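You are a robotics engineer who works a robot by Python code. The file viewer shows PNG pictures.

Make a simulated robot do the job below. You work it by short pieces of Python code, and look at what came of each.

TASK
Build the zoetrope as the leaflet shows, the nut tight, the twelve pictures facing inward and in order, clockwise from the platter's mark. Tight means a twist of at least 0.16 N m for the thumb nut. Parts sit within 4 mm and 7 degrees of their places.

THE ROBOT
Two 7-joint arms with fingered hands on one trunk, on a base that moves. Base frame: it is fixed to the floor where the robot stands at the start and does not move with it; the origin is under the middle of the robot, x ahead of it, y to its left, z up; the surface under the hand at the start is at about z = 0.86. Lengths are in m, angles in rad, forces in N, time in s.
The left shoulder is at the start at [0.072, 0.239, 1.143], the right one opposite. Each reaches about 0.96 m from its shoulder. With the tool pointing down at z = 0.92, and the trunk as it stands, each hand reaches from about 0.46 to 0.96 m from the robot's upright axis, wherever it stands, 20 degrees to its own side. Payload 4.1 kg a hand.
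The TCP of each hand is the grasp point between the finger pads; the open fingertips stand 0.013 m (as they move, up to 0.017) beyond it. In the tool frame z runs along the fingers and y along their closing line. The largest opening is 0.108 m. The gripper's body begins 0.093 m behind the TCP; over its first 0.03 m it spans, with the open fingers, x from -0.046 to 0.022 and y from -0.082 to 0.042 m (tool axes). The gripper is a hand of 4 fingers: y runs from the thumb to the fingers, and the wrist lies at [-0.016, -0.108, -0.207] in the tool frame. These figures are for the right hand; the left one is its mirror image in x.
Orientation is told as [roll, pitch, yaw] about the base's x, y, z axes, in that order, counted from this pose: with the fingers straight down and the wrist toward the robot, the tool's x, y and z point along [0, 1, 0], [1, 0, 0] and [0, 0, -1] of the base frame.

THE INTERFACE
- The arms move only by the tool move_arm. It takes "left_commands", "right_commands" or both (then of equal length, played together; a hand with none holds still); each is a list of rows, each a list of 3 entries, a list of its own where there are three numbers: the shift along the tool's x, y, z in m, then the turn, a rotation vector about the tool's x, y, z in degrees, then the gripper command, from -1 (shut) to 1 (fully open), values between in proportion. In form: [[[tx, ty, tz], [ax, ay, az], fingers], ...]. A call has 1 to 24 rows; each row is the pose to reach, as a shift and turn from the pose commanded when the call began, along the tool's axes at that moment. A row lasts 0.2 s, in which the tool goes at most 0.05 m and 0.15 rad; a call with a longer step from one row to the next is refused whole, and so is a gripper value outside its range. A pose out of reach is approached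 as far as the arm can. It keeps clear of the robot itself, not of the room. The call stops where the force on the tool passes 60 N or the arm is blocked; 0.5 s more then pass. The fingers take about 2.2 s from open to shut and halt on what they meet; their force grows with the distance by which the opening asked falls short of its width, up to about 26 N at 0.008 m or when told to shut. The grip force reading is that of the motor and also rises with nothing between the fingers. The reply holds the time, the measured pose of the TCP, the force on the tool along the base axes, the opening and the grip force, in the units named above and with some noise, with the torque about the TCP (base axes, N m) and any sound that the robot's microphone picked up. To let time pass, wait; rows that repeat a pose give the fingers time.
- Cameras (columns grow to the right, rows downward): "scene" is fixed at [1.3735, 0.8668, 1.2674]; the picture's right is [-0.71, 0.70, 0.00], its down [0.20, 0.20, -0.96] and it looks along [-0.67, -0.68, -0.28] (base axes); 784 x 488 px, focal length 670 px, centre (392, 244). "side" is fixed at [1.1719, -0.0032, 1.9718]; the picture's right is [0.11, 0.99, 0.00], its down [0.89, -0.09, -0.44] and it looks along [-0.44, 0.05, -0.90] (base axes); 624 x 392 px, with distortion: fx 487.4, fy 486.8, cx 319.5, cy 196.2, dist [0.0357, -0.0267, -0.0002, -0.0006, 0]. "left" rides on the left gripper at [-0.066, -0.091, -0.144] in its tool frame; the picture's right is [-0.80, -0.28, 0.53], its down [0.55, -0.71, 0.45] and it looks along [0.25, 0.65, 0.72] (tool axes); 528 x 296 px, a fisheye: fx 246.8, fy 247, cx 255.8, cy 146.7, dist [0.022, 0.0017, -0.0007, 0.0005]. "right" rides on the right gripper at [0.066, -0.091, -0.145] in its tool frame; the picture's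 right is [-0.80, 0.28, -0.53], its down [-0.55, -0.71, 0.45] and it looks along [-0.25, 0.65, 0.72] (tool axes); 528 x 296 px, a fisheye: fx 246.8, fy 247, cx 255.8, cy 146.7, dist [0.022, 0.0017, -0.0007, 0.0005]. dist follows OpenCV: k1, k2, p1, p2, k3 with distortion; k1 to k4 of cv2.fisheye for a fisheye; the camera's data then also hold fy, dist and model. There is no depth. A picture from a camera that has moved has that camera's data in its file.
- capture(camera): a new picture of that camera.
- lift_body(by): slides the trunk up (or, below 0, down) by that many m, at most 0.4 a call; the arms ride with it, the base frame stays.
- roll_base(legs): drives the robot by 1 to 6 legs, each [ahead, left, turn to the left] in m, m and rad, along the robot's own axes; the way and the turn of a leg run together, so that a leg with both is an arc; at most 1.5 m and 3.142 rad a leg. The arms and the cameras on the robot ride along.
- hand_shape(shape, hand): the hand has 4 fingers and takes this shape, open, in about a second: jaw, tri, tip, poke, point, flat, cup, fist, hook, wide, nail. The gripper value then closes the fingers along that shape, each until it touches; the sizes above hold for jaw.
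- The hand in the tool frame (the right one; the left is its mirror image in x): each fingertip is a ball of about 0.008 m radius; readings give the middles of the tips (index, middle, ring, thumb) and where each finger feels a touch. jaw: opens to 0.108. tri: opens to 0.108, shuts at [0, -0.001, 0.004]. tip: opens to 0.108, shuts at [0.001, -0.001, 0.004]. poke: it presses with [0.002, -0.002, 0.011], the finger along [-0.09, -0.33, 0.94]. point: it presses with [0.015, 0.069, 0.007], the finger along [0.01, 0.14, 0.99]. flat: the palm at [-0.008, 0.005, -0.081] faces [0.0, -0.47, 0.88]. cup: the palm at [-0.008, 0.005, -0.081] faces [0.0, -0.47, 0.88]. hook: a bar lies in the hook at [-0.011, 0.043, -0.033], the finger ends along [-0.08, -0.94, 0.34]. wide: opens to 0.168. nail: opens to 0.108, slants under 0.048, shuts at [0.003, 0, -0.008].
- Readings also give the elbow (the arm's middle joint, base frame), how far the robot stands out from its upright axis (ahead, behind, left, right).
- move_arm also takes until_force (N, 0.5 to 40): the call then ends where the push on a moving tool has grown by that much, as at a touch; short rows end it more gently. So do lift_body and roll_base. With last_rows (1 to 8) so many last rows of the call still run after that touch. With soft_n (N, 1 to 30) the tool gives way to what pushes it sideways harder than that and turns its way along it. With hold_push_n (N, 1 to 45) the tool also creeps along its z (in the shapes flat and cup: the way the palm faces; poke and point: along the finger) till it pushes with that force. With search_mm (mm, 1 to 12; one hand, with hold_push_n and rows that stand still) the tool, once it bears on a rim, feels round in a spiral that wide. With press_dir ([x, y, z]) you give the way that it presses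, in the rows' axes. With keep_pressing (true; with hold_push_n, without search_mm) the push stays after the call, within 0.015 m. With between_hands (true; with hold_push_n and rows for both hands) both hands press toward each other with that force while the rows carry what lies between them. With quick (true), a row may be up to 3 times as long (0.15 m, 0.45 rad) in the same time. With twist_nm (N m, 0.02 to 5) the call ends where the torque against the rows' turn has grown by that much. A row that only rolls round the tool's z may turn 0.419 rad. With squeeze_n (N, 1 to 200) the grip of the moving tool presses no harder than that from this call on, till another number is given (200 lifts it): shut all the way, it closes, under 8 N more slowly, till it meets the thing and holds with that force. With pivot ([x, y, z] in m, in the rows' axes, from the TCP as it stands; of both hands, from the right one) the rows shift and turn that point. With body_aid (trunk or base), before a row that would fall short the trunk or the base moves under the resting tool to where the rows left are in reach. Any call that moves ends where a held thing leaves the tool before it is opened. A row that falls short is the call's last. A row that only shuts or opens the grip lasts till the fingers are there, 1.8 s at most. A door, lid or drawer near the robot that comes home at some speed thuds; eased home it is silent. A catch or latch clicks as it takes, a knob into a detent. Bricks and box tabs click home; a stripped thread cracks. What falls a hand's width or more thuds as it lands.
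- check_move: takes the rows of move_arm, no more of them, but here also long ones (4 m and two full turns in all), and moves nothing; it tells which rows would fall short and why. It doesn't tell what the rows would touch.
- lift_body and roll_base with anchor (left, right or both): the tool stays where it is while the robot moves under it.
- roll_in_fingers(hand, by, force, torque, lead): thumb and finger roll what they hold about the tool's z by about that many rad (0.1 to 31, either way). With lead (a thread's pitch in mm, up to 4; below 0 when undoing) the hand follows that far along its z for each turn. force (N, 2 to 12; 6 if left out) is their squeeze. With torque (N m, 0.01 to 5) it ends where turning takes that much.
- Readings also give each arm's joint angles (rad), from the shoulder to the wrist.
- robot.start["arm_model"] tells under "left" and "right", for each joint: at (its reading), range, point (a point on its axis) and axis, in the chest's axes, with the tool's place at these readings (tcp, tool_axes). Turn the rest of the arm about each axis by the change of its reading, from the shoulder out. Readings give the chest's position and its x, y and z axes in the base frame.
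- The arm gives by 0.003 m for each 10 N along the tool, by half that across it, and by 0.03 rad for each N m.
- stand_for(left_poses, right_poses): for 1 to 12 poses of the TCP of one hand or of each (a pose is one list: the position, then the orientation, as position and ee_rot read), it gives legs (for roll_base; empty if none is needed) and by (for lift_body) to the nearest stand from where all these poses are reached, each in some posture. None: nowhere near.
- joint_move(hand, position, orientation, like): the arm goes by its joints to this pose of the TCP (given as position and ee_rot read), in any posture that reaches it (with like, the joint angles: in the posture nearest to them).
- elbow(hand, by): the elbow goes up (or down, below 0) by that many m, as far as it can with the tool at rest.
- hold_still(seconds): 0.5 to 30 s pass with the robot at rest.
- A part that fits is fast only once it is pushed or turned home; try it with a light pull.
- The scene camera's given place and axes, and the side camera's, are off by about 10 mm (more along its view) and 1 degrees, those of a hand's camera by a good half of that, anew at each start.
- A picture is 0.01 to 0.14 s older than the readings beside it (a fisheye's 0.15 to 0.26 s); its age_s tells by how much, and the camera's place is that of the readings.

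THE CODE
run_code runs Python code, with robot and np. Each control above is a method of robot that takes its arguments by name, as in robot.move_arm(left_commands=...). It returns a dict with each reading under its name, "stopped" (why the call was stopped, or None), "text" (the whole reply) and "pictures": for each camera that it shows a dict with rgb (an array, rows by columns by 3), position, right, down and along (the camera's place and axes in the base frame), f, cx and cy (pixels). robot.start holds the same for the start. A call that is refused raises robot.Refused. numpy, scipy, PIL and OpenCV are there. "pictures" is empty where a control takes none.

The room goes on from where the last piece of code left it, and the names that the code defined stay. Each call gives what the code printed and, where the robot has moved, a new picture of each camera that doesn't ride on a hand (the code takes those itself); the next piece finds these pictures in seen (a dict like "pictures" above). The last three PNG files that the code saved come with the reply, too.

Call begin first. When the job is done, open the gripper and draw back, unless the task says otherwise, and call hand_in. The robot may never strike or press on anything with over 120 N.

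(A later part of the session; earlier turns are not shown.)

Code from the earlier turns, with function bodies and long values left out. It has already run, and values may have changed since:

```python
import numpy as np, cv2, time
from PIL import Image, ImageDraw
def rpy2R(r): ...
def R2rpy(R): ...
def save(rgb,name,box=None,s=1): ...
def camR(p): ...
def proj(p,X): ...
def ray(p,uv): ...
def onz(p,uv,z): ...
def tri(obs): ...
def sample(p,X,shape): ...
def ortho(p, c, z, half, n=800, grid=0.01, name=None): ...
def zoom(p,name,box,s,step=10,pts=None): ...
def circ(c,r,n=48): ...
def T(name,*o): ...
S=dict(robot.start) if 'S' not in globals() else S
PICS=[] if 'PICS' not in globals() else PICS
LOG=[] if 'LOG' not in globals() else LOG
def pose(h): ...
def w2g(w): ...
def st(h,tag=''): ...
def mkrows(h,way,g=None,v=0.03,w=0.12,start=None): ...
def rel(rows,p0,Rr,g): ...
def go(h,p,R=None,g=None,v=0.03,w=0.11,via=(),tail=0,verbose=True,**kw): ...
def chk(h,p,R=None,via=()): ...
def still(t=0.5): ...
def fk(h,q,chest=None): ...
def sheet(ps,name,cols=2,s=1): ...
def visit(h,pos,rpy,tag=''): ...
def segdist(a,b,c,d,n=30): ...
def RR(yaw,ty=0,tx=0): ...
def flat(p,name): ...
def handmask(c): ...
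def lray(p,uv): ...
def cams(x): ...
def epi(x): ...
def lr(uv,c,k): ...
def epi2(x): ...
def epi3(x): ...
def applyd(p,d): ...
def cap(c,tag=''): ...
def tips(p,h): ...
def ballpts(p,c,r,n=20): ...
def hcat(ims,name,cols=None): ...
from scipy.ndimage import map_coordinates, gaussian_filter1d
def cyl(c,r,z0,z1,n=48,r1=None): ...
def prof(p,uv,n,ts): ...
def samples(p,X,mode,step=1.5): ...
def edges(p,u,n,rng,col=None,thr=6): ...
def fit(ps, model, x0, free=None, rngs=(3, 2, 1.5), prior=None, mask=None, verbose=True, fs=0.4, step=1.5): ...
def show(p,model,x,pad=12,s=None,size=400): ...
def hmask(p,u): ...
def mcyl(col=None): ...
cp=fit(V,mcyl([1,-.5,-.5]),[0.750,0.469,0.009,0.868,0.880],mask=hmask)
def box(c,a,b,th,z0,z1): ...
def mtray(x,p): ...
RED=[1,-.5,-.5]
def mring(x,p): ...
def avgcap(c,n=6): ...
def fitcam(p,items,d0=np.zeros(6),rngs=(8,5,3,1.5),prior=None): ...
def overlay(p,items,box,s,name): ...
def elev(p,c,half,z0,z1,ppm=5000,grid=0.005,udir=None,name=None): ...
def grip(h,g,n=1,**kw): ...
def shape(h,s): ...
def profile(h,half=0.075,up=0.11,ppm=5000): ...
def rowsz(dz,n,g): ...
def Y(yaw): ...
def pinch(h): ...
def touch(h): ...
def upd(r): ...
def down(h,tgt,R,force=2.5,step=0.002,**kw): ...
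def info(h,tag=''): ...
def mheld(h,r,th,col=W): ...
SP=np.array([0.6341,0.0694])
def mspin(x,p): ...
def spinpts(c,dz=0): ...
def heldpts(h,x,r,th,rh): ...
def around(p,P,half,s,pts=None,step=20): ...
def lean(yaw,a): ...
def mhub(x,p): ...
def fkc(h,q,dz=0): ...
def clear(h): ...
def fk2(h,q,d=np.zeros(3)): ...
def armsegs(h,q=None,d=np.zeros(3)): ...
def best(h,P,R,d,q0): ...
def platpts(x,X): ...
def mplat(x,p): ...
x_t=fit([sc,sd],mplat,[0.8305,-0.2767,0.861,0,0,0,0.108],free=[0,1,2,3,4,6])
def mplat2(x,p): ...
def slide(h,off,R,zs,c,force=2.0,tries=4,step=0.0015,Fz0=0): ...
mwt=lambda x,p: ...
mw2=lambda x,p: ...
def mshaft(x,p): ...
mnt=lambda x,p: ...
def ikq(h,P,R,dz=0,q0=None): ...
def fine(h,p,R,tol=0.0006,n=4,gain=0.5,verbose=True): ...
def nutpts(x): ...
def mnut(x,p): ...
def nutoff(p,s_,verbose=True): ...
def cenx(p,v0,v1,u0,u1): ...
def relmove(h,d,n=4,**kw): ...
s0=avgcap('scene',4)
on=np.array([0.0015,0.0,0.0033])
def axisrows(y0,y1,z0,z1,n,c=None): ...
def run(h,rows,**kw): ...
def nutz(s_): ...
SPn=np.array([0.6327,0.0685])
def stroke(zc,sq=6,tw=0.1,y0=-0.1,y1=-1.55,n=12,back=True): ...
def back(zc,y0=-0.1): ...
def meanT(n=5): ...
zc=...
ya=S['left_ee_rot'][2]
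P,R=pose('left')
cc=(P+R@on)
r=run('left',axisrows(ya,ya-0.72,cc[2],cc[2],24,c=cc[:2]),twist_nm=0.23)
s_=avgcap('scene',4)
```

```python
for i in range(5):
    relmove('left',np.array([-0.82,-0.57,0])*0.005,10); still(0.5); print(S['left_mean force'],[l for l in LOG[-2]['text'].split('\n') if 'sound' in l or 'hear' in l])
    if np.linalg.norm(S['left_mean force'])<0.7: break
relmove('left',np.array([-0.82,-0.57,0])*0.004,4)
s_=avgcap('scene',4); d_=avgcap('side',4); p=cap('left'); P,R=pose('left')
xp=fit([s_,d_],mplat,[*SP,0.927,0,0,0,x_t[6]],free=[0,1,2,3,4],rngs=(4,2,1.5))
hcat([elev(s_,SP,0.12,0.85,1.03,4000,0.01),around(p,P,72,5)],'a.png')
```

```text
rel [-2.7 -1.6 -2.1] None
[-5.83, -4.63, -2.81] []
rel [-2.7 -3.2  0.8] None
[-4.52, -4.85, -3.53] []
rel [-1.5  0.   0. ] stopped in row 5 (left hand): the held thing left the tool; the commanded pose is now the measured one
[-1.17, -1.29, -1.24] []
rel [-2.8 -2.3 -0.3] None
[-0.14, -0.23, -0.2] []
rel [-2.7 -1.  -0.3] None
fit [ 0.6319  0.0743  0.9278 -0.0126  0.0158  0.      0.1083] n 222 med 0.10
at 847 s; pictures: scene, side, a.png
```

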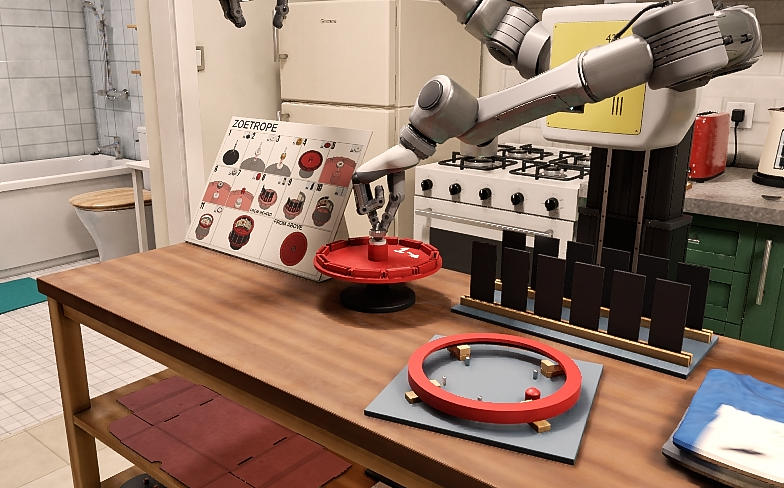

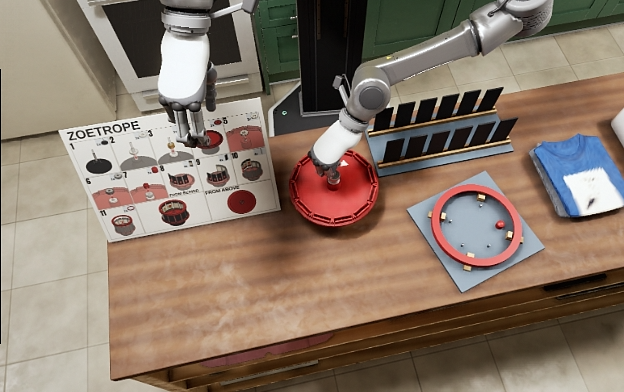

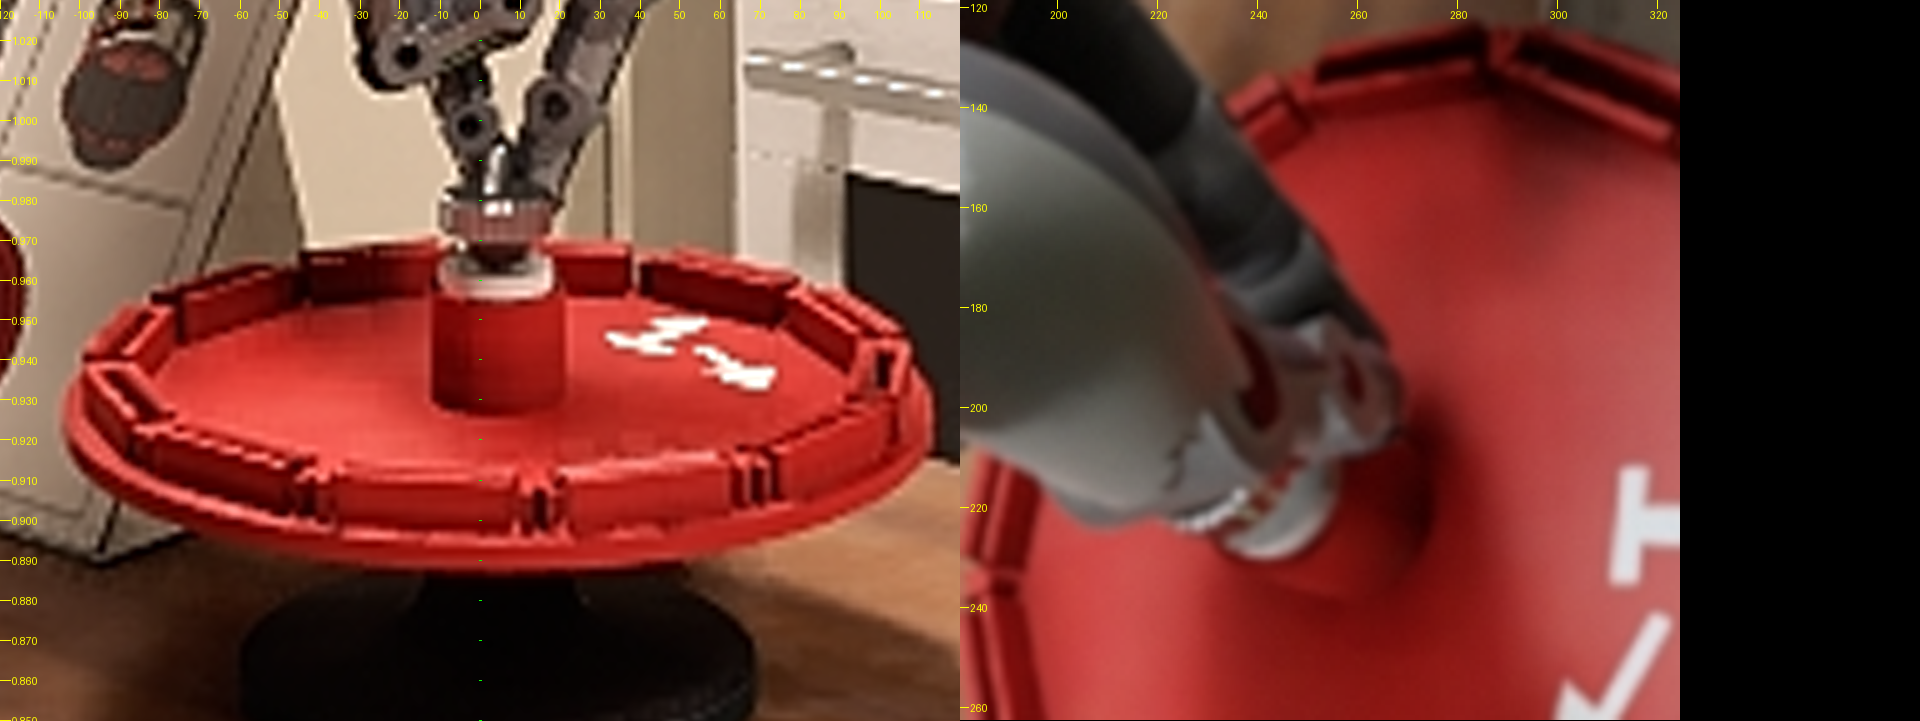

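```python
relmove('left',[-0.002,-0.002,0.05],10)
shape('left','tri'); grip('left',w2g(0.04),2)
SP=np.array([0.6327,0.0748])
ot=np.array([0.0006,0.0008,0.004])
fine('left',np.r_[SP,1.005]-Y(-0.3)@ot,Y(-0.3),n=2)
still(); p=cap('left'); s_=avgcap('scene',4); d_=avgcap('side',3)
mn2=lambda x,p:[(circ([x[0],x[1],0.9825],0.0135),'loop',[-.5,.5,.5])]
x=fit([p],mn2,SP,rngs=(3,1.5)); print(S['left_fingertips'])
P,R=pose('left'); hcat([around(p,P-[0,0,0.02],45,8,circ([x[0],x[1],0.9825],0.0135)),elev(s_,SP,0.035,0.95,1.02,10000)],'a.png')
```

```text
rel [-2.5 -1.7 51.7] None
fine left [ 1.4  0.1 -0.3] rot 0.004 n 1 t 856.4
fit [0.6323 0.0732] n 60 med 0.39
[[-0.01, 0.0283, 0.0042], [0.0083, 0.0281, 0.0036], [0.027, -0.0079, -0.0601], [0.0014, -0.0279, 0.0028]]
at 857 s; pictures: scene, side, a.png
```

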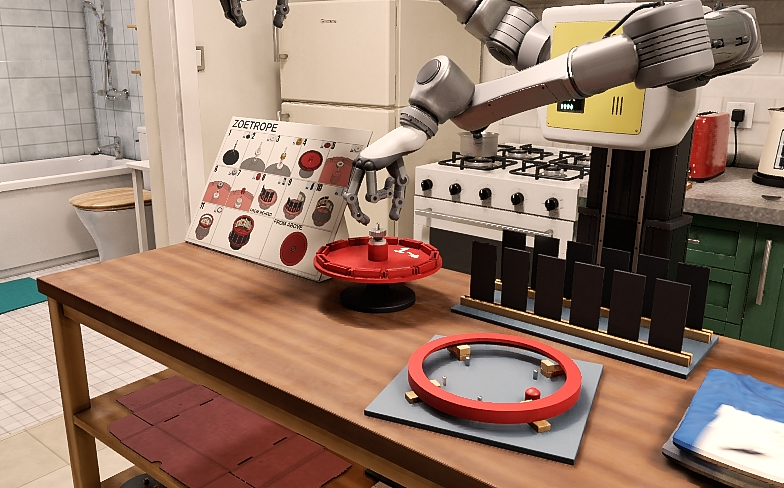

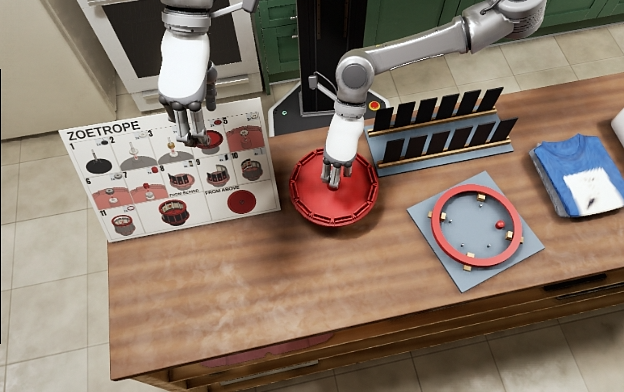

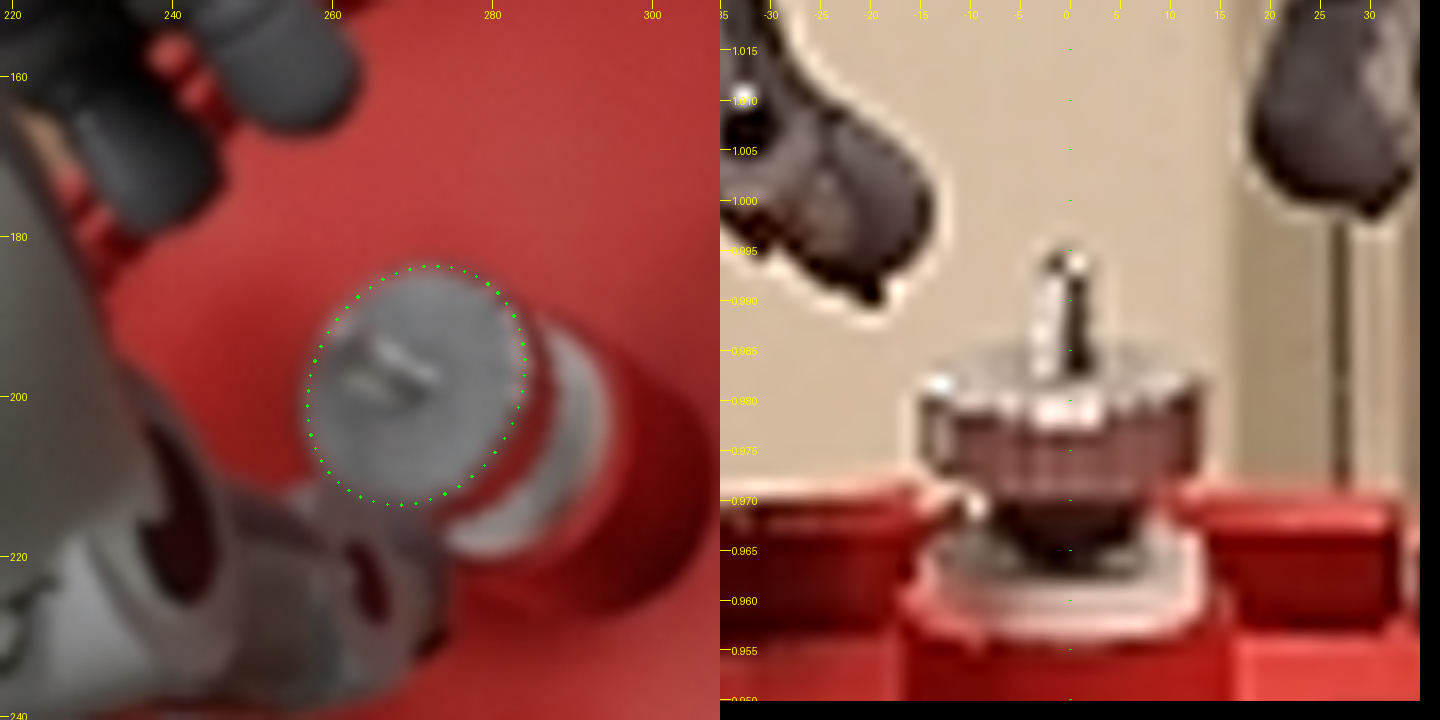

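```python
SP=np.array([0.6328,0.0741]); c=np.array([0.6324,0.0737])
fine('left',np.r_[c,0.9768]-Y(-0.3)@ot,Y(-0.3),n=3)
for sq in (5,9,13):
    grip('left',-1,4,squeeze_n=sq); still(0.8); info('left',str(sq)); print(S['left_mean force'])
    if S['left_gripper_width']<0.016 or np.linalg.norm(S['left_mean force'][:2])>4.5: print('bad'); break
p=cap('left'); s_=avgcap('scene',3); P,R=pose('left'); hcat([around(p,P,45,8),elev(s_,SP,0.035,0.95,1.02,10000)],'a.png')
```

```text
fine left [-0.3 -0.2  0.7] rot 0.002 n 2 t 860.8
5 left t 863.5 p [0.6313, 0.0731, 0.9816] rot [0.001, -0.001, -0.299] F [0.7, -0.1, 0.5] T [-0.05, -0.04, 0.02] w 0.0214 gf 4.1 stop: None
   touch [[-0.0071, 0.0118, 0.004], [0.006, 0.0137, 0.0044], None, [0.002, -0.0134, 0.0028]] tips [[-0.0102, 0.0187, 0.0041], [0.0091, 0.0192, 0.0048], [0.0015, -0.0187, 0.0026]]
[0.11, -0.04, 0.23]
9 left t 865.6 p [0.6313, 0.0732, 0.9815] rot [0.001, -0.001, -0.299] F [0.3, 0.2, -0.2] T [0.0, 0.02, 0.01] w 0.0204 gf 6.7 stop: None
   touch [[-0.0079, 0.0119, 0.0042], [0.0057, 0.0142, 0.0043], None, [0.0014, -0.0134, 0.0029]] tips [[-0.0094, 0.0172, 0.005], [0.0091, 0.0192, 0.0048], [0.0015, -0.0187, 0.0026]]
[0.57, 0.31, 0.26]
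13 left t 867.7 p [0.6311, 0.0731, 0.9814] rot [0.001, -0.001, -0.299] F [-0.6, 0.7, 0.6] T [-0.01, 0.0, -0.01] w 0.0207 gf 8.4 stop: None
   touch [[-0.0081, 0.0117, 0.0042], [0.0069, 0.0135, 0.0036], None, [0.0006, -0.0126, 0.0032]] tips [[-0.009, 0.0183, 0.0046], [0.0099, 0.018, 0.004], [0.0015, -0.0187, 0.0026]]
[-0.42, 0.08, 0.12]
at 868 s; pictures: scene, side, a.png
```

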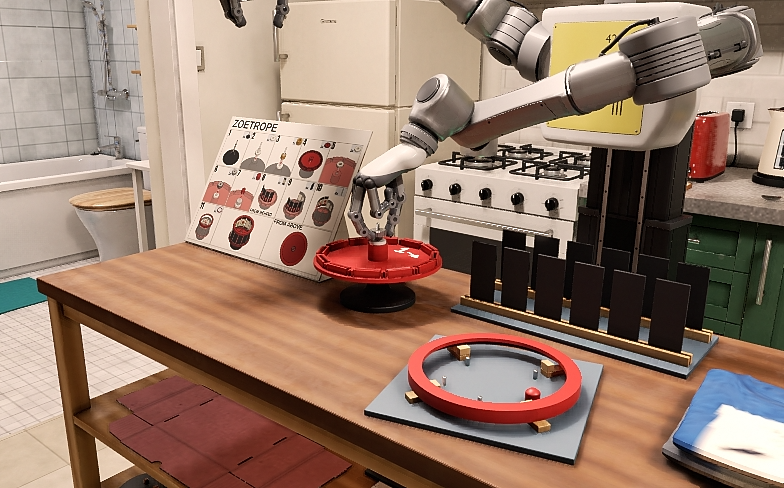

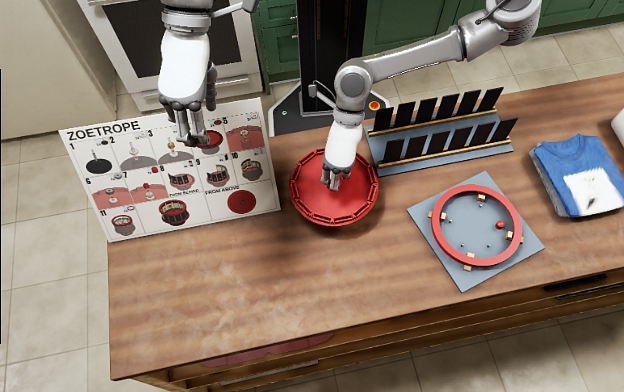

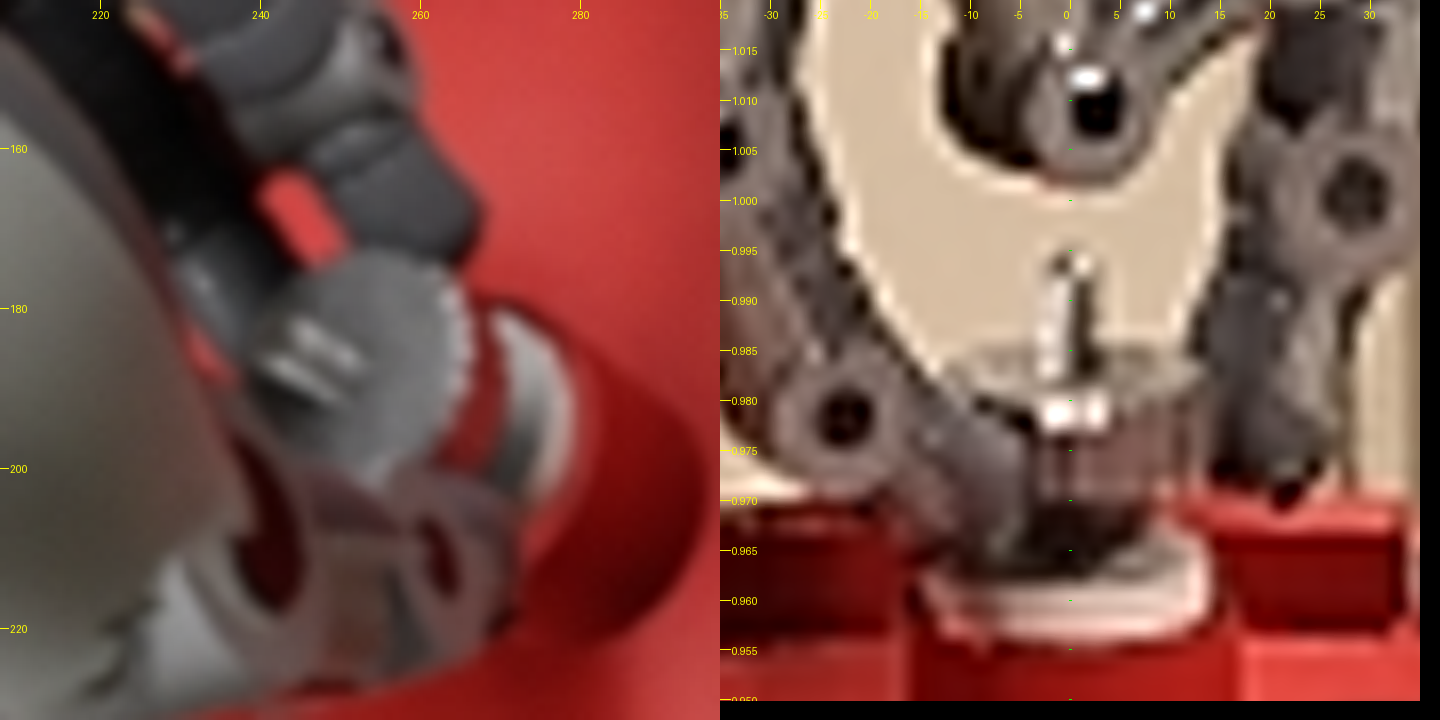

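```python
def twist(da,n=6,**kw):
    r=upd(robot.move_arm(left_commands=[[[0,0,0],[0,0,float(np.degrees(da)*(i+1)/n)],-1.0] for i in range(n)],**kw))
    snd=[l for l in r['text'].split('\n') if 'sound' in l or 'hear' in l]
    T_,F_=meanT(3); print('yaw',S['left_ee_rot'][2],'T',T_,'F',F_,'w',S['left_gripper_width'],'gf',S['left_gripper_force'],r['stopped'],snd); return T_,F_
Tz=0
for i in range(8):
    T_,F_=twist(0.08,4,twist_nm=max(0.06,0.26-Tz)); Tz=T_[2]
    if Tz>0.205 or np.linalg.norm(F_[:2])>5 or S['left_gripper_width']<0.016: break
info('left'); print(meanT(6))
```

```text
yaw -0.374 T [-0.03   -0.03    0.1333] F [0.69   0.74   0.5733] w 0.0198 gf 13.0 None []
yaw -0.455 T [-0.0033  0.0033  0.1167] F [-1.0533 -0.0333  0.3467] w 0.021 gf 13.3 None []
yaw -0.537 T [ 0.0167 -0.04    0.0933] F [0.9633 2.0467 0.46  ] w 0.0204 gf 13.4 None []
yaw -0.614 T [-0.0033 -0.03    0.14  ] F [ 1.9333  1.9067 -0.04  ] w 0.0218 gf 12.6 None []
yaw -0.694 T [ 0.0167 -0.04    0.16  ] F [1.9067 2.8867 0.03  ] w 0.0213 gf 13.0 None []
yaw -0.776 T [-0.0167 -0.0367  0.17  ] F [3.0367 2.7033 0.3967] w 0.0209 gf 13.1 None []
yaw -0.851 T [-0.0233 -0.0233  0.1867] F [2.0667 2.3367 0.2033] w 0.0214 gf 13.1 None []
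yaw -0.928 T [-0.0067 -0.0267  0.2433] F [4.3333 2.6833 0.2967] w 0.0213 gf 13.0 None []
 left t 890.7 p [0.6331, 0.0739, 0.9813] rot [0.001, 0.002, -0.928] F [4.3, 2.3, 0.8] T [0.01, -0.04, 0.26] w 0.0213 gf 13.0 stop: None
   touch [[-0.0078, 0.0119, 0.0031], [0.0072, 0.0137, 0.0044], None, [0.0009, -0.0126, 0.0025]] tips [[-0.0093, 0.0168, 0.0037], [0.0094, 0.0171, 0.0038], [0.0007, -0.0184, 0.0032]]
(array([ 0.0117, -0.0267,  0.22  ]), array([4.315 , 2.62  , 0.4383]))
at 894 s; pictures: scene, side
```

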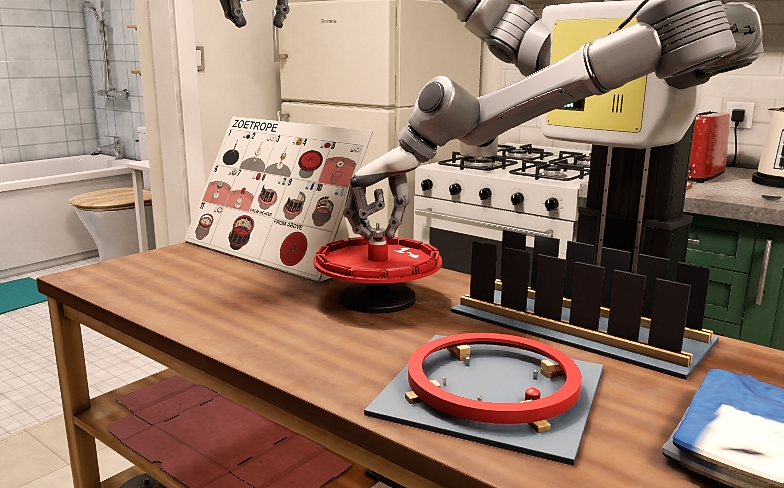

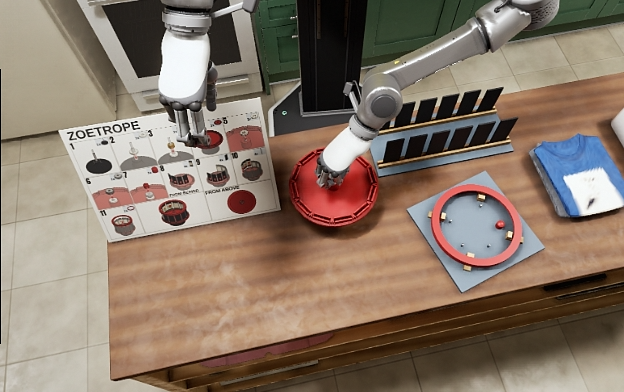

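```python
relmove('left',[0.0013,0.0008,0],3); print(meanT(4))
twist(0.025,3,twist_nm=0.06); print(meanT(8))
grip('left',w2g(0.04),2); info('left'); print('free',meanT(6))
relmove('left',[0,0,0.06],10)
s_=avgcap('scene',4); d_=avgcap('side',4)
xp=fit([s_,d_],mplat,[*SP,0.927,0,0,0,x_t[6]],free=[0,1,2,3,4],rngs=(3,2,1.5))
elev(s_,SP,0.035,0.95,1.02,10000,name='a.png')
```

```text
rel [ 0.3 -0.1  0. ] None
(array([ 0.0125, -0.0225,  0.1775]), array([-0.5125,  0.835 ,  0.1325]))
yaw -0.958 T [-0.0233 -0.0533  0.19  ] F [-0.8867  0.5467 -0.0467] w 0.0212 gf 13.0 None []
(array([-0.01  , -0.0087,  0.1912]), array([-0.3662,  0.4988,  0.07  ]))
 left t 905.2 p [0.6326, 0.0739, 0.9798] rot [-0.001, 0.004, -0.963] F [-0.1, 0.2, 0.5] T [-0.02, -0.02, 0.02] w 0.04 gf 0.1 stop: None
   touch None tips [[-0.0104, 0.0272, 0.0039], [0.0091, 0.0273, 0.0043], [0.0025, -0.0285, 0.0029]]
free (array([ 0.0033, -0.0067, -0.0017]), array([-0.1133, -0.1367,  0.0017]))
rel [-1.3 -0.6 60. ] None
fit [ 0.6318  0.0743  0.9279 -0.0126  0.0175  0.      0.1083] n 222 med 0.12
at 911 s; pictures: scene, side, a.png
```

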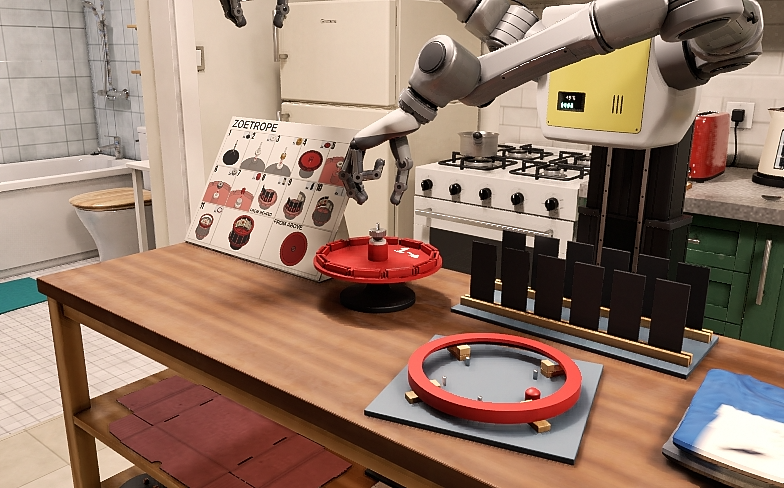

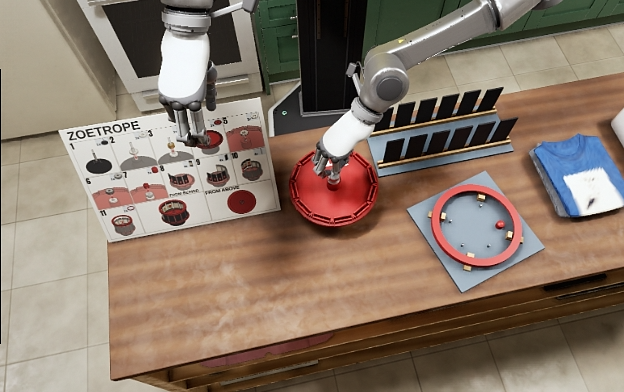

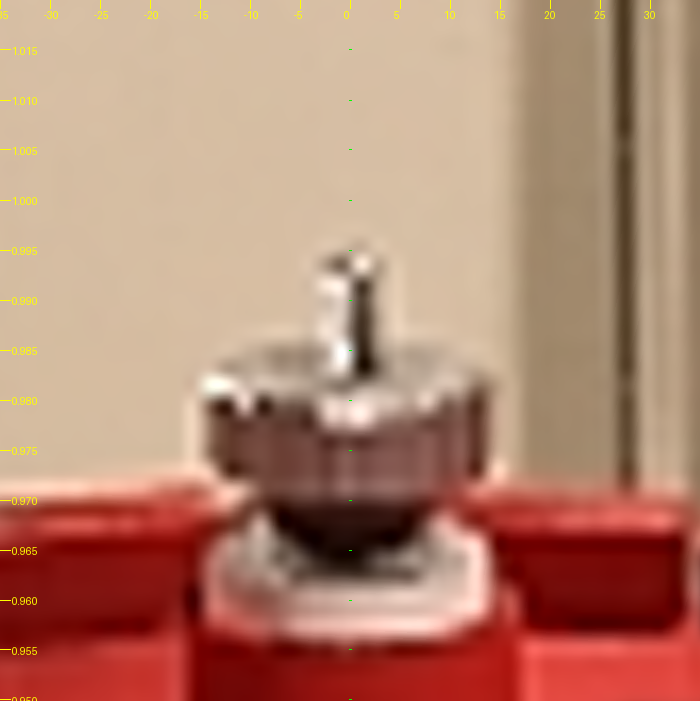

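```python
c=np.array([0.6330,0.0741])
go('left',np.r_[c,1.02]-Y(-0.5)@ot,Y(-0.5),verbose=False)
fine('left',np.r_[c,0.9768]-Y(-0.5)@ot,Y(-0.5),n=3)
for sq in (6,11,16):
    grip('left',-1,4,squeeze_n=sq); still(0.6); print(sq,S['left_gripper_width'],S['left_gripper_force'],S['left_mean force'])
    assert S['left_gripper_width']>0.016 and np.linalg.norm(S['left_mean force'][:2])<4.5
Tz=0
for i in range(12):
    T_,F_=twist(0.06,3,twist_nm=max(0.07,0.30-Tz)); Tz=T_[2]
    if S['left_gripper_width']<0.016: break
    if np.linalg.norm(F_[:2])>1.8:
        relmove('left',np.r_[F_[:2]*0.00025,0],2); T_,F_=meanT(3); Tz=T_[2]; print('   relieved',T_,F_)
    if Tz>0.225:
        T_,F_=meanT(6); Tz=T_[2]; print('   check',T_,F_)
        if Tz>0.23: break
info('left')
```

```text
fine left [-1.4  0.6  0.3] rot 0.001 n 2 t 915.2
6 0.0241 4.6 [1.38, -0.26, 0.11]
11 0.0223 8.6 [1.77, -0.07, -0.03]
16 0.022 10.6 [0.3, 0.11, -0.23]
yaw -0.553 T [-0.01 -0.03  0.06] F [1.78   1.5667 0.0733] w 0.0208 gf 15.8 None []
rel [0.3 0.1 0. ] None
   relieved [-0.0067 -0.04    0.05  ] [ 0.39    0.1033 -0.0967]
yaw -0.615 T [ 0.0167 -0.02    0.07  ] F [0.8467 2.2267 0.1067] w 0.0215 gf 15.5 None []
rel [-0.1  0.5 -0.2] None
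   relieved [-0.01   -0.0467  0.0767] [ 1.38   -0.56   -0.0067]
yaw -0.667 T [-0.0167 -0.0233  0.1033] F [ 0.5933  0.39   -0.1267] w 0.0222 gf 15.9 None []
yaw -0.728 T [-0.0033 -0.02    0.13  ] F [1.88   1.51   0.3133] w 0.022 gf 15.7 None []
rel [ 0.   0.3 -0.2] None
   relieved [ 0.01   -0.03    0.0967] [-0.1967 -0.1867 -0.1667]
yaw -0.791 T [ 0.0133 -0.0167  0.15  ] F [1.3233 1.22   0.2867] w 0.0224 gf 16.1 None []
yaw -0.85 T [-0.0133 -0.0233  0.1867] F [ 0.2267  0.9433 -0.0533] w 0.0221 gf 16.5 None []
yaw -0.91 T [-0.0067 -0.0333  0.23  ] F [0.58   0.33   0.1433] w 0.0222 gf 16.1 None []
   check [-0.0183 -0.0417  0.21  ] [ 1.8633  1.4017 -0.0617]
yaw -0.975 T [-0.02  0.    0.14] F [3.6133 0.56   0.1   ] w 0.0212 gf 15.3 None []
rel [ 0.4 -0.1 -0.2] None
   relieved [ 0.0033 -0.0267  0.1033] [1.6567 0.5733 0.1233]
yaw -1.033 T [-0.0067 -0.02    0.08  ] F [3.4833 1.78   0.07  ] w 0.0216 gf 16.4 None []
rel [0.2 0.1 0. ] None
   relieved [-0.0033 -0.0033  0.09  ] [2.1467 0.76   0.0467]
yaw -1.09 T [-0.0167 -0.0033  0.1033] F [2.9967 0.03   0.1633] w 0.0218 gf 16.4 None []
rel [ 0.3 -0.3 -0.1] None
   relieved [-0.0067 -0.02    0.1   ] [1.12 1.35 0.07]
yaw -1.148 T [-0.01 -0.03  0.12] F [ 1.6767 -0.58    1.18  ] w 0.0218 gf 15.7 None []
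yaw -1.209 T [-0.0033 -0.01    0.1267] F [ 0.7967  0.59   -0.21  ] w 0.0212 gf 15.7 None []
 left t 971.1 p [0.6366, 0.0767, 0.9807] rot [0.009, -0.002, -1.209] F [1.4, 0.6, 0.0] T [-0.01, -0.02, 0.16] w 0.0212 gf 15.7 stop: None
   touch [[-0.0095, 0.0139, 0.0038], [0.0052, 0.0101, 0.0033], None, [-0.0006, -0.0121, 0.0016]] tips [[-0.0096, 0.0189, 0.0038], [0.0098, 0.014, 0.0023], [0.0003, -0.0181, 0.0024]]
at 971 s; pictures: scene, side
```

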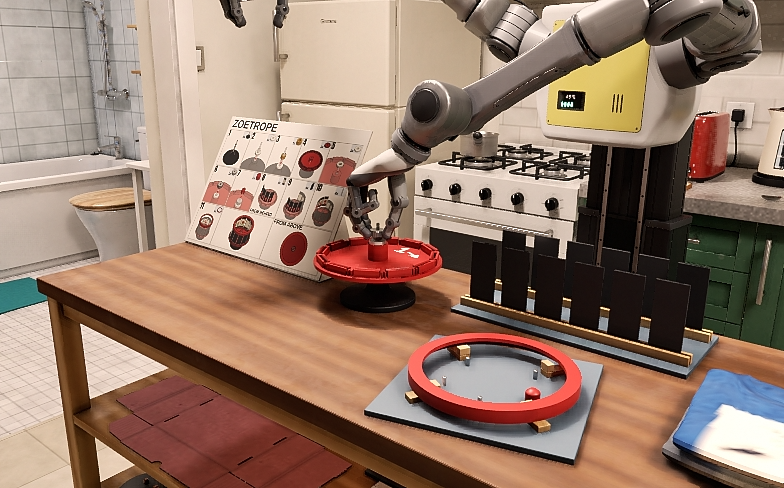

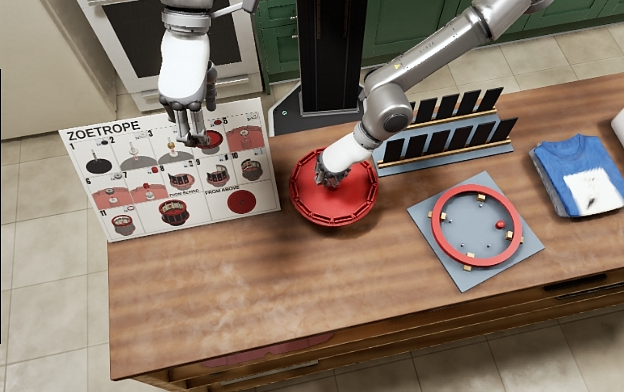

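```python
keys={}
for l in LOG:
    for k in l: keys.setdefault(k,[]).append(l.get('time'))
print({k:(len(v),v[:3]) for k,v in keys.items() if len(v)<100})
known=('time','left_','right_','trunk','robot x','stands out','chest','left joints','right joints','stops so far')
for l in LOG:
    for ln in l['text'].split('\n'):
        if ln and not ln.startswith(known) and 'force on the tool changed' not in ln: print(l['time'],ln)
p=cap('left'); s_=avgcap('scene',3); P,R=pose('left'); hcat([around(p,P,36,10),elev(s_,SP,0.035,0.95,1.02,10000)],'a.png')
```

```text
{'left hand out of reach, approached as far as the arm can': (8, [47.6, 513.2, 516.0]), "right joints allow a turn about the tool's z of": (57, [55.6, 61.7, 64.7]), 'stopped in row 13 (left hand)': (2, [155.5, 445.9]), 'stopped in row 22 (left hand)': (1, [181.7]), 'stopped in row 12 (left hand)': (3, [212.4, 482.9, 799.5]), 'stopped in row 19 (left hand)': (1, [243.4]), 'stopped in row 24 (left hand)': (2, [270.0, 424.4]), 'stopped in row 14 (left hand)': (1, [295.8]), 'right hand out of reach, approached as far as the arm can': (2, [322.4, 328.7]), 'right_touch': (30, [357.2, 357.8, 359.3]), 'stopped in row 13 (right hand)': (1, [392.8]), 'stopped in row 21 (right hand)': (1, [400.8]), 'stopped in row 3 (right hand)': (1, [402.5]), 'stopped in row 9 (left hand)': (1, [435.2]), 'stopped in row 4 (left hand)': (1, [484.9]), 'stopped in row 7 (left hand)': (1, [513.2]), 'stopped in row 15 (left hand)': (1, [587.4]), 'fingers rolled': (1, [634.2]), 'strokes': (1, [634.2]), 'stopped in row 5 (left hand)': (2, [810.5, 840.9])}
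47.6 left hand out of reach, approached as far as the arm can: row 3 (row 3: joint 1, 2 at its end (1 is at the shoulder); short by 0.005 m and 0.017 rad)
322.4 right hand out of reach, approached as far as the arm can: row 1
328.7 right hand out of reach, approached as far as the arm can: row 1
513.2 left hand out of reach, approached as far as the arm can: row 7 (row 7: the arm is stretched; short by 0.009 m and 0.0 rad)
513.2 stopped in row 7 (left hand): the arm was blocked; the commanded pose is now the measured one
516.0 left hand out of reach, approached as far as the arm can: row 2 (row 2: the arm is stretched; short by 0.007 m and 0.0 rad)
518.9 left hand out of reach, approached as far as the arm can: row 2 (row 2: the arm is stretched; short by 0.011 m and 0.0 rad)
520.8 left hand out of reach, approached as far as the arm can: row 2 (row 2: the arm is stretched; short by 0.004 m and 0.0 rad)
522.2 left hand out of reach, approached as far as the arm can: row 2 (row 2: the arm is stretched; short by 0.011 m and 0.0 rad)
524.9 left hand out of reach, approached as far as the arm can: row 4 (row 4: joint 4 at its end (1 is at the shoulder); short by 0.012 m and 0.0 rad)
525.9 left hand out of reach, approached as far as the arm can: row 1
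634.2 fingers rolled: 6.301
634.2 strokes: 4
799.5 stopped in row 12 (left hand): the torque grew by the amount asked; the commanded pose is now the measured one
810.5 stopped in row 5 (left hand): the torque grew by the amount asked; the commanded pose is now the measured one
840.9 stopped in row 5 (left hand): the held thing left the tool; the commanded pose is now the measured one
at 971 s; pictures: a.png
```

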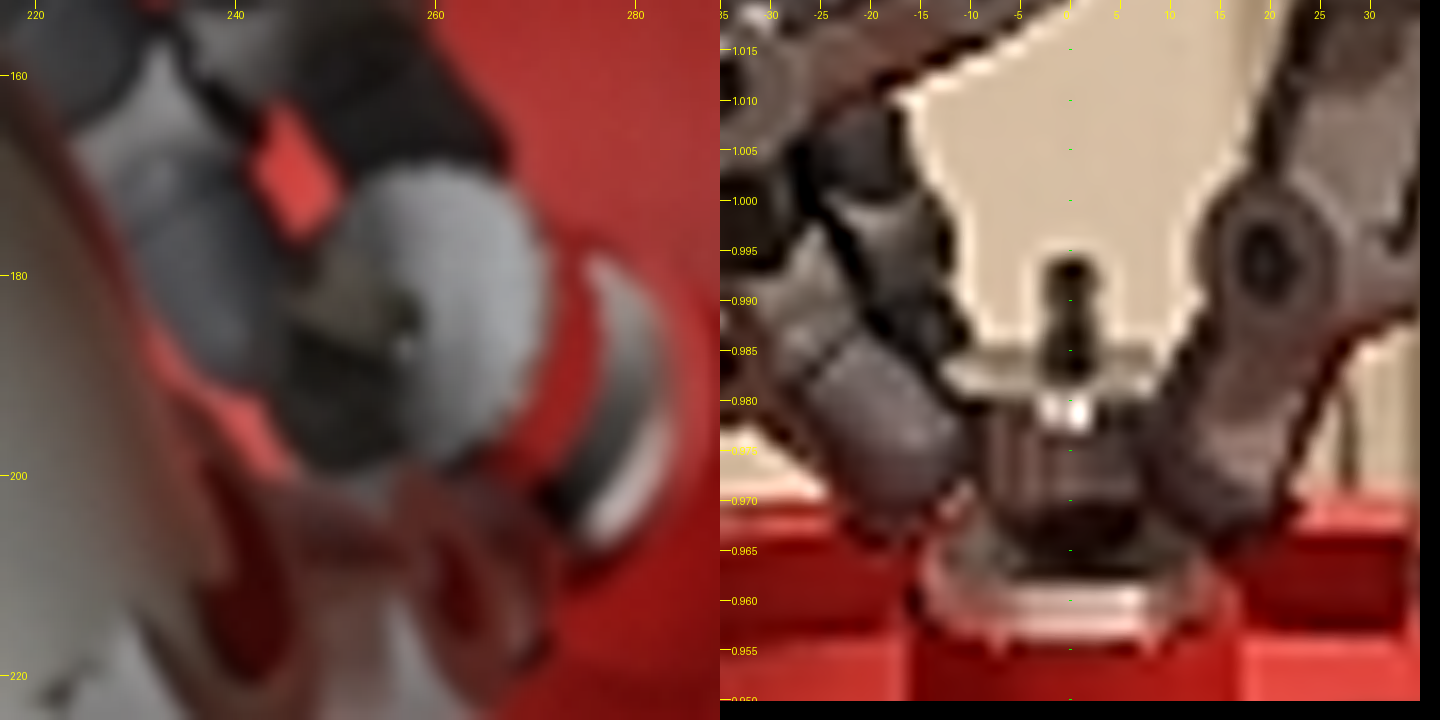

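```python
def knurl(p,c0,verbose=True):
    x=fit([p],lambda x,p:[(circ([x[0],x[1],0.9825],0.0135),'loop',[-.5,.5,.5])],c0,rngs=(4,2,1.5),verbose=False)
    d=p['position'][:2]-x; a0=np.arctan2(d[1],d[0])
    a=a0+np.linspace(-1.4,1.4,560); zs=np.linspace(0.9855,0.970,80)
    X=np.stack([x[0]+0.0139*np.cos(a)[None]+0*zs[:,None],x[1]+0.0139*np.sin(a)[None]+0*zs[:,None],zs[:,None]+0*a[None]],-1)
    im=sample(p,X,(80,560))
    return x,a,im
def kshow(lst,name):
    ims=[]
    for x,a,im in lst:
        # common angle axis
        W_=1400; o=np.zeros((80,W_,3),np.uint8); a=(a-lst[0][1][280]+np.pi)%(2*np.pi)-np.pi
        t=np.linspace(-1.75,1.75,W_); idx=np.interp(t,a,np.arange(560)); o=cv2.remap(im,np.tile(idx,(80,1)).astype(np.float32),np.tile(np.arange(80)[:,None],(1,W_)).astype(np.float32),cv2.INTER_LINEAR)
        g=o.astype(float).mean(2); hp=g-gaussian_filter1d(g,40,axis=1); hp=np.clip(128+hp*5,0,255).astype(np.uint8)
        ims.append(np.concatenate([o,np.repeat(hp[...,None],3,2)]))
    Image.fromarray(np.concatenate(ims)).save(name)
print(meanT(4))
k0=knurl(avgcap('left',6),SP)
grip('left',w2g(0.04),2); still(0.5)
k1=knurl(avgcap('left',6),SP); print(k0[0],k1[0])
kshow([k0,k1],'a.png')
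```

```text
(array([-0.0325, -0.015 ,  0.1375]), array([1.265 , 0.5925, 0.1325]))
[0.6329 0.0745] [0.6321 0.0734]
at 976 s; pictures: scene, side, a.png
```

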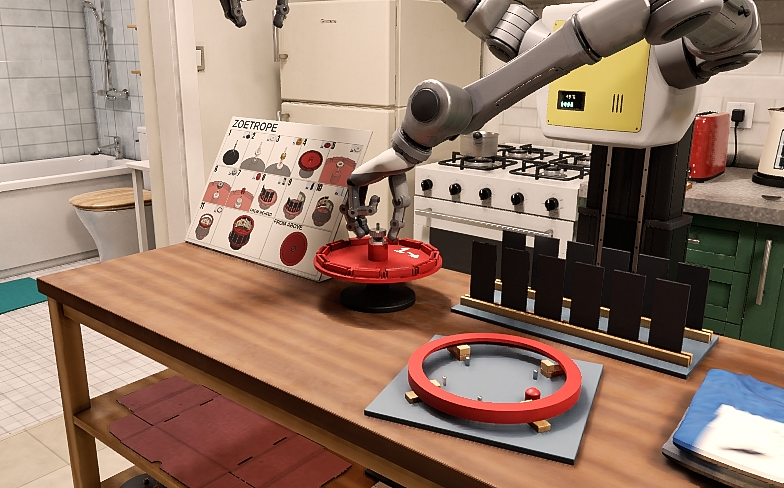

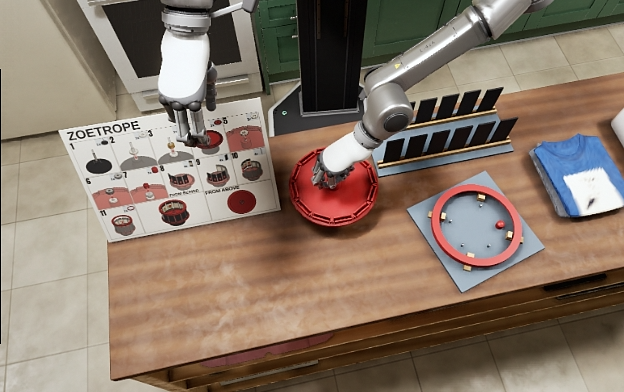

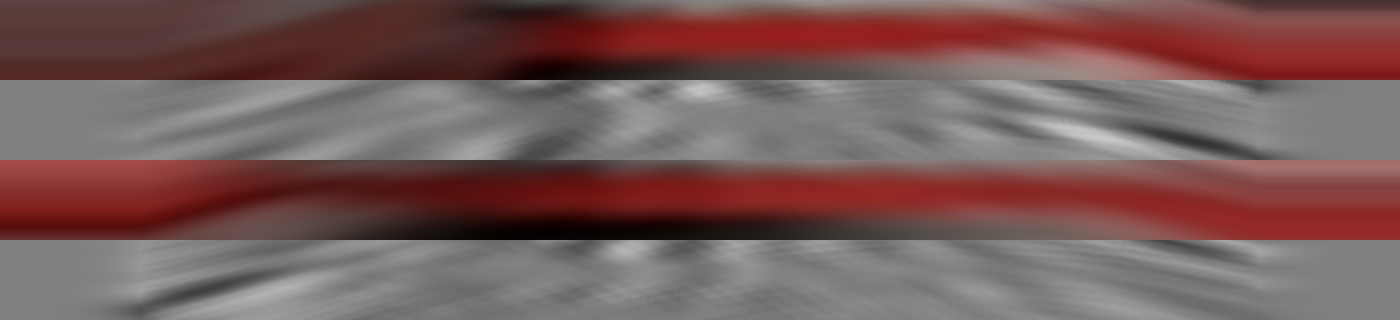

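```python
relmove('left',[-0.001,-0.001,0.06],10)
go('left',[0.72,0.42,1.02],Y(-0.2),via=[([0.66,0.15,1.06],Y(-0.9))]); print(S['left_joint angles'],S['left_elbow'])
shape('left','tip'); grip('left',w2g(0.027),2)
Rc=Y(np.radians(-9)); oc=np.array([0.0005,-0.0003,0.0033])
go('left',np.r_[cp[:2],0.95],Rc,verbose=False); still(); p1=cap('left')
fine('left',np.r_[cp[:2],0.908]-Rc@oc,Rc,n=2); print(S['left_joint angles'],S['left_gripper_width'],S['left_fingertips'])
still(); p=cap('left'); s_=avgcap('scene',3)
def capgeo(x,r=0.009,hc=0.014,hd=0.006):
    P=[circ([x[0],x[1],x[2]],r,36)]
    for t in np.linspace(0,1.45,6): P.append(circ([x[0],x[1],x[2]+hc+hd*np.sin(t)],r*np.cos(t),36))
    return np.concatenate(P)
mcap=lambda x,p:[(capgeo(x,x[3],x[4],x[5]),'hull',RED)]
xc=fit([p1,p,s_,PICS[82],PICS[83]],mcap,[cp[0],cp[1],0.867,0.009,0.014,0.006],free=[0,1,3,4,5])
x=fit([p],mcap,xc,free=[0,1])
hcat([show(p,mcap,x,size=700,pad=30),show(s_,mcap,xc,size=700,pad=20)],'a.png')
```

```text
rel [-2.7 -1.  59.1] None
 left t 981.7 p [0.7224, 0.418, 1.0196] rot [-0.005, 0.006, -0.206] F [0.1, 0.0, -0.5] T [-0.04, 0.01, 0.0] w 0.0379 gf 0.1 stop: None
[1.527, 1.108, -1.862, 1.735, 1.026, -0.606, 1.133] [0.3785, 0.6301, 1.3487]
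fine left [ 1.2 -0.1  0.2] rot 0.006 n 1 t 989.9
[1.328, 1.007, -1.876, 1.471, 0.901, -0.442, 1.175] 0.0277 [[-0.0002, 0.0208, 0.0039], [0.009, -0.0044, -0.051], [0.0267, -0.0081, -0.0605], [0.0008, -0.0224, 0.0031]]
fit [0.7524 0.469  0.867  0.0087 0.0128 0.0078] n 180 med 0.55
fit [0.751  0.4685 0.867  0.0087 0.0128 0.0078] n 41 med 0.11
at 990 s; pictures: scene, side, a.png
```

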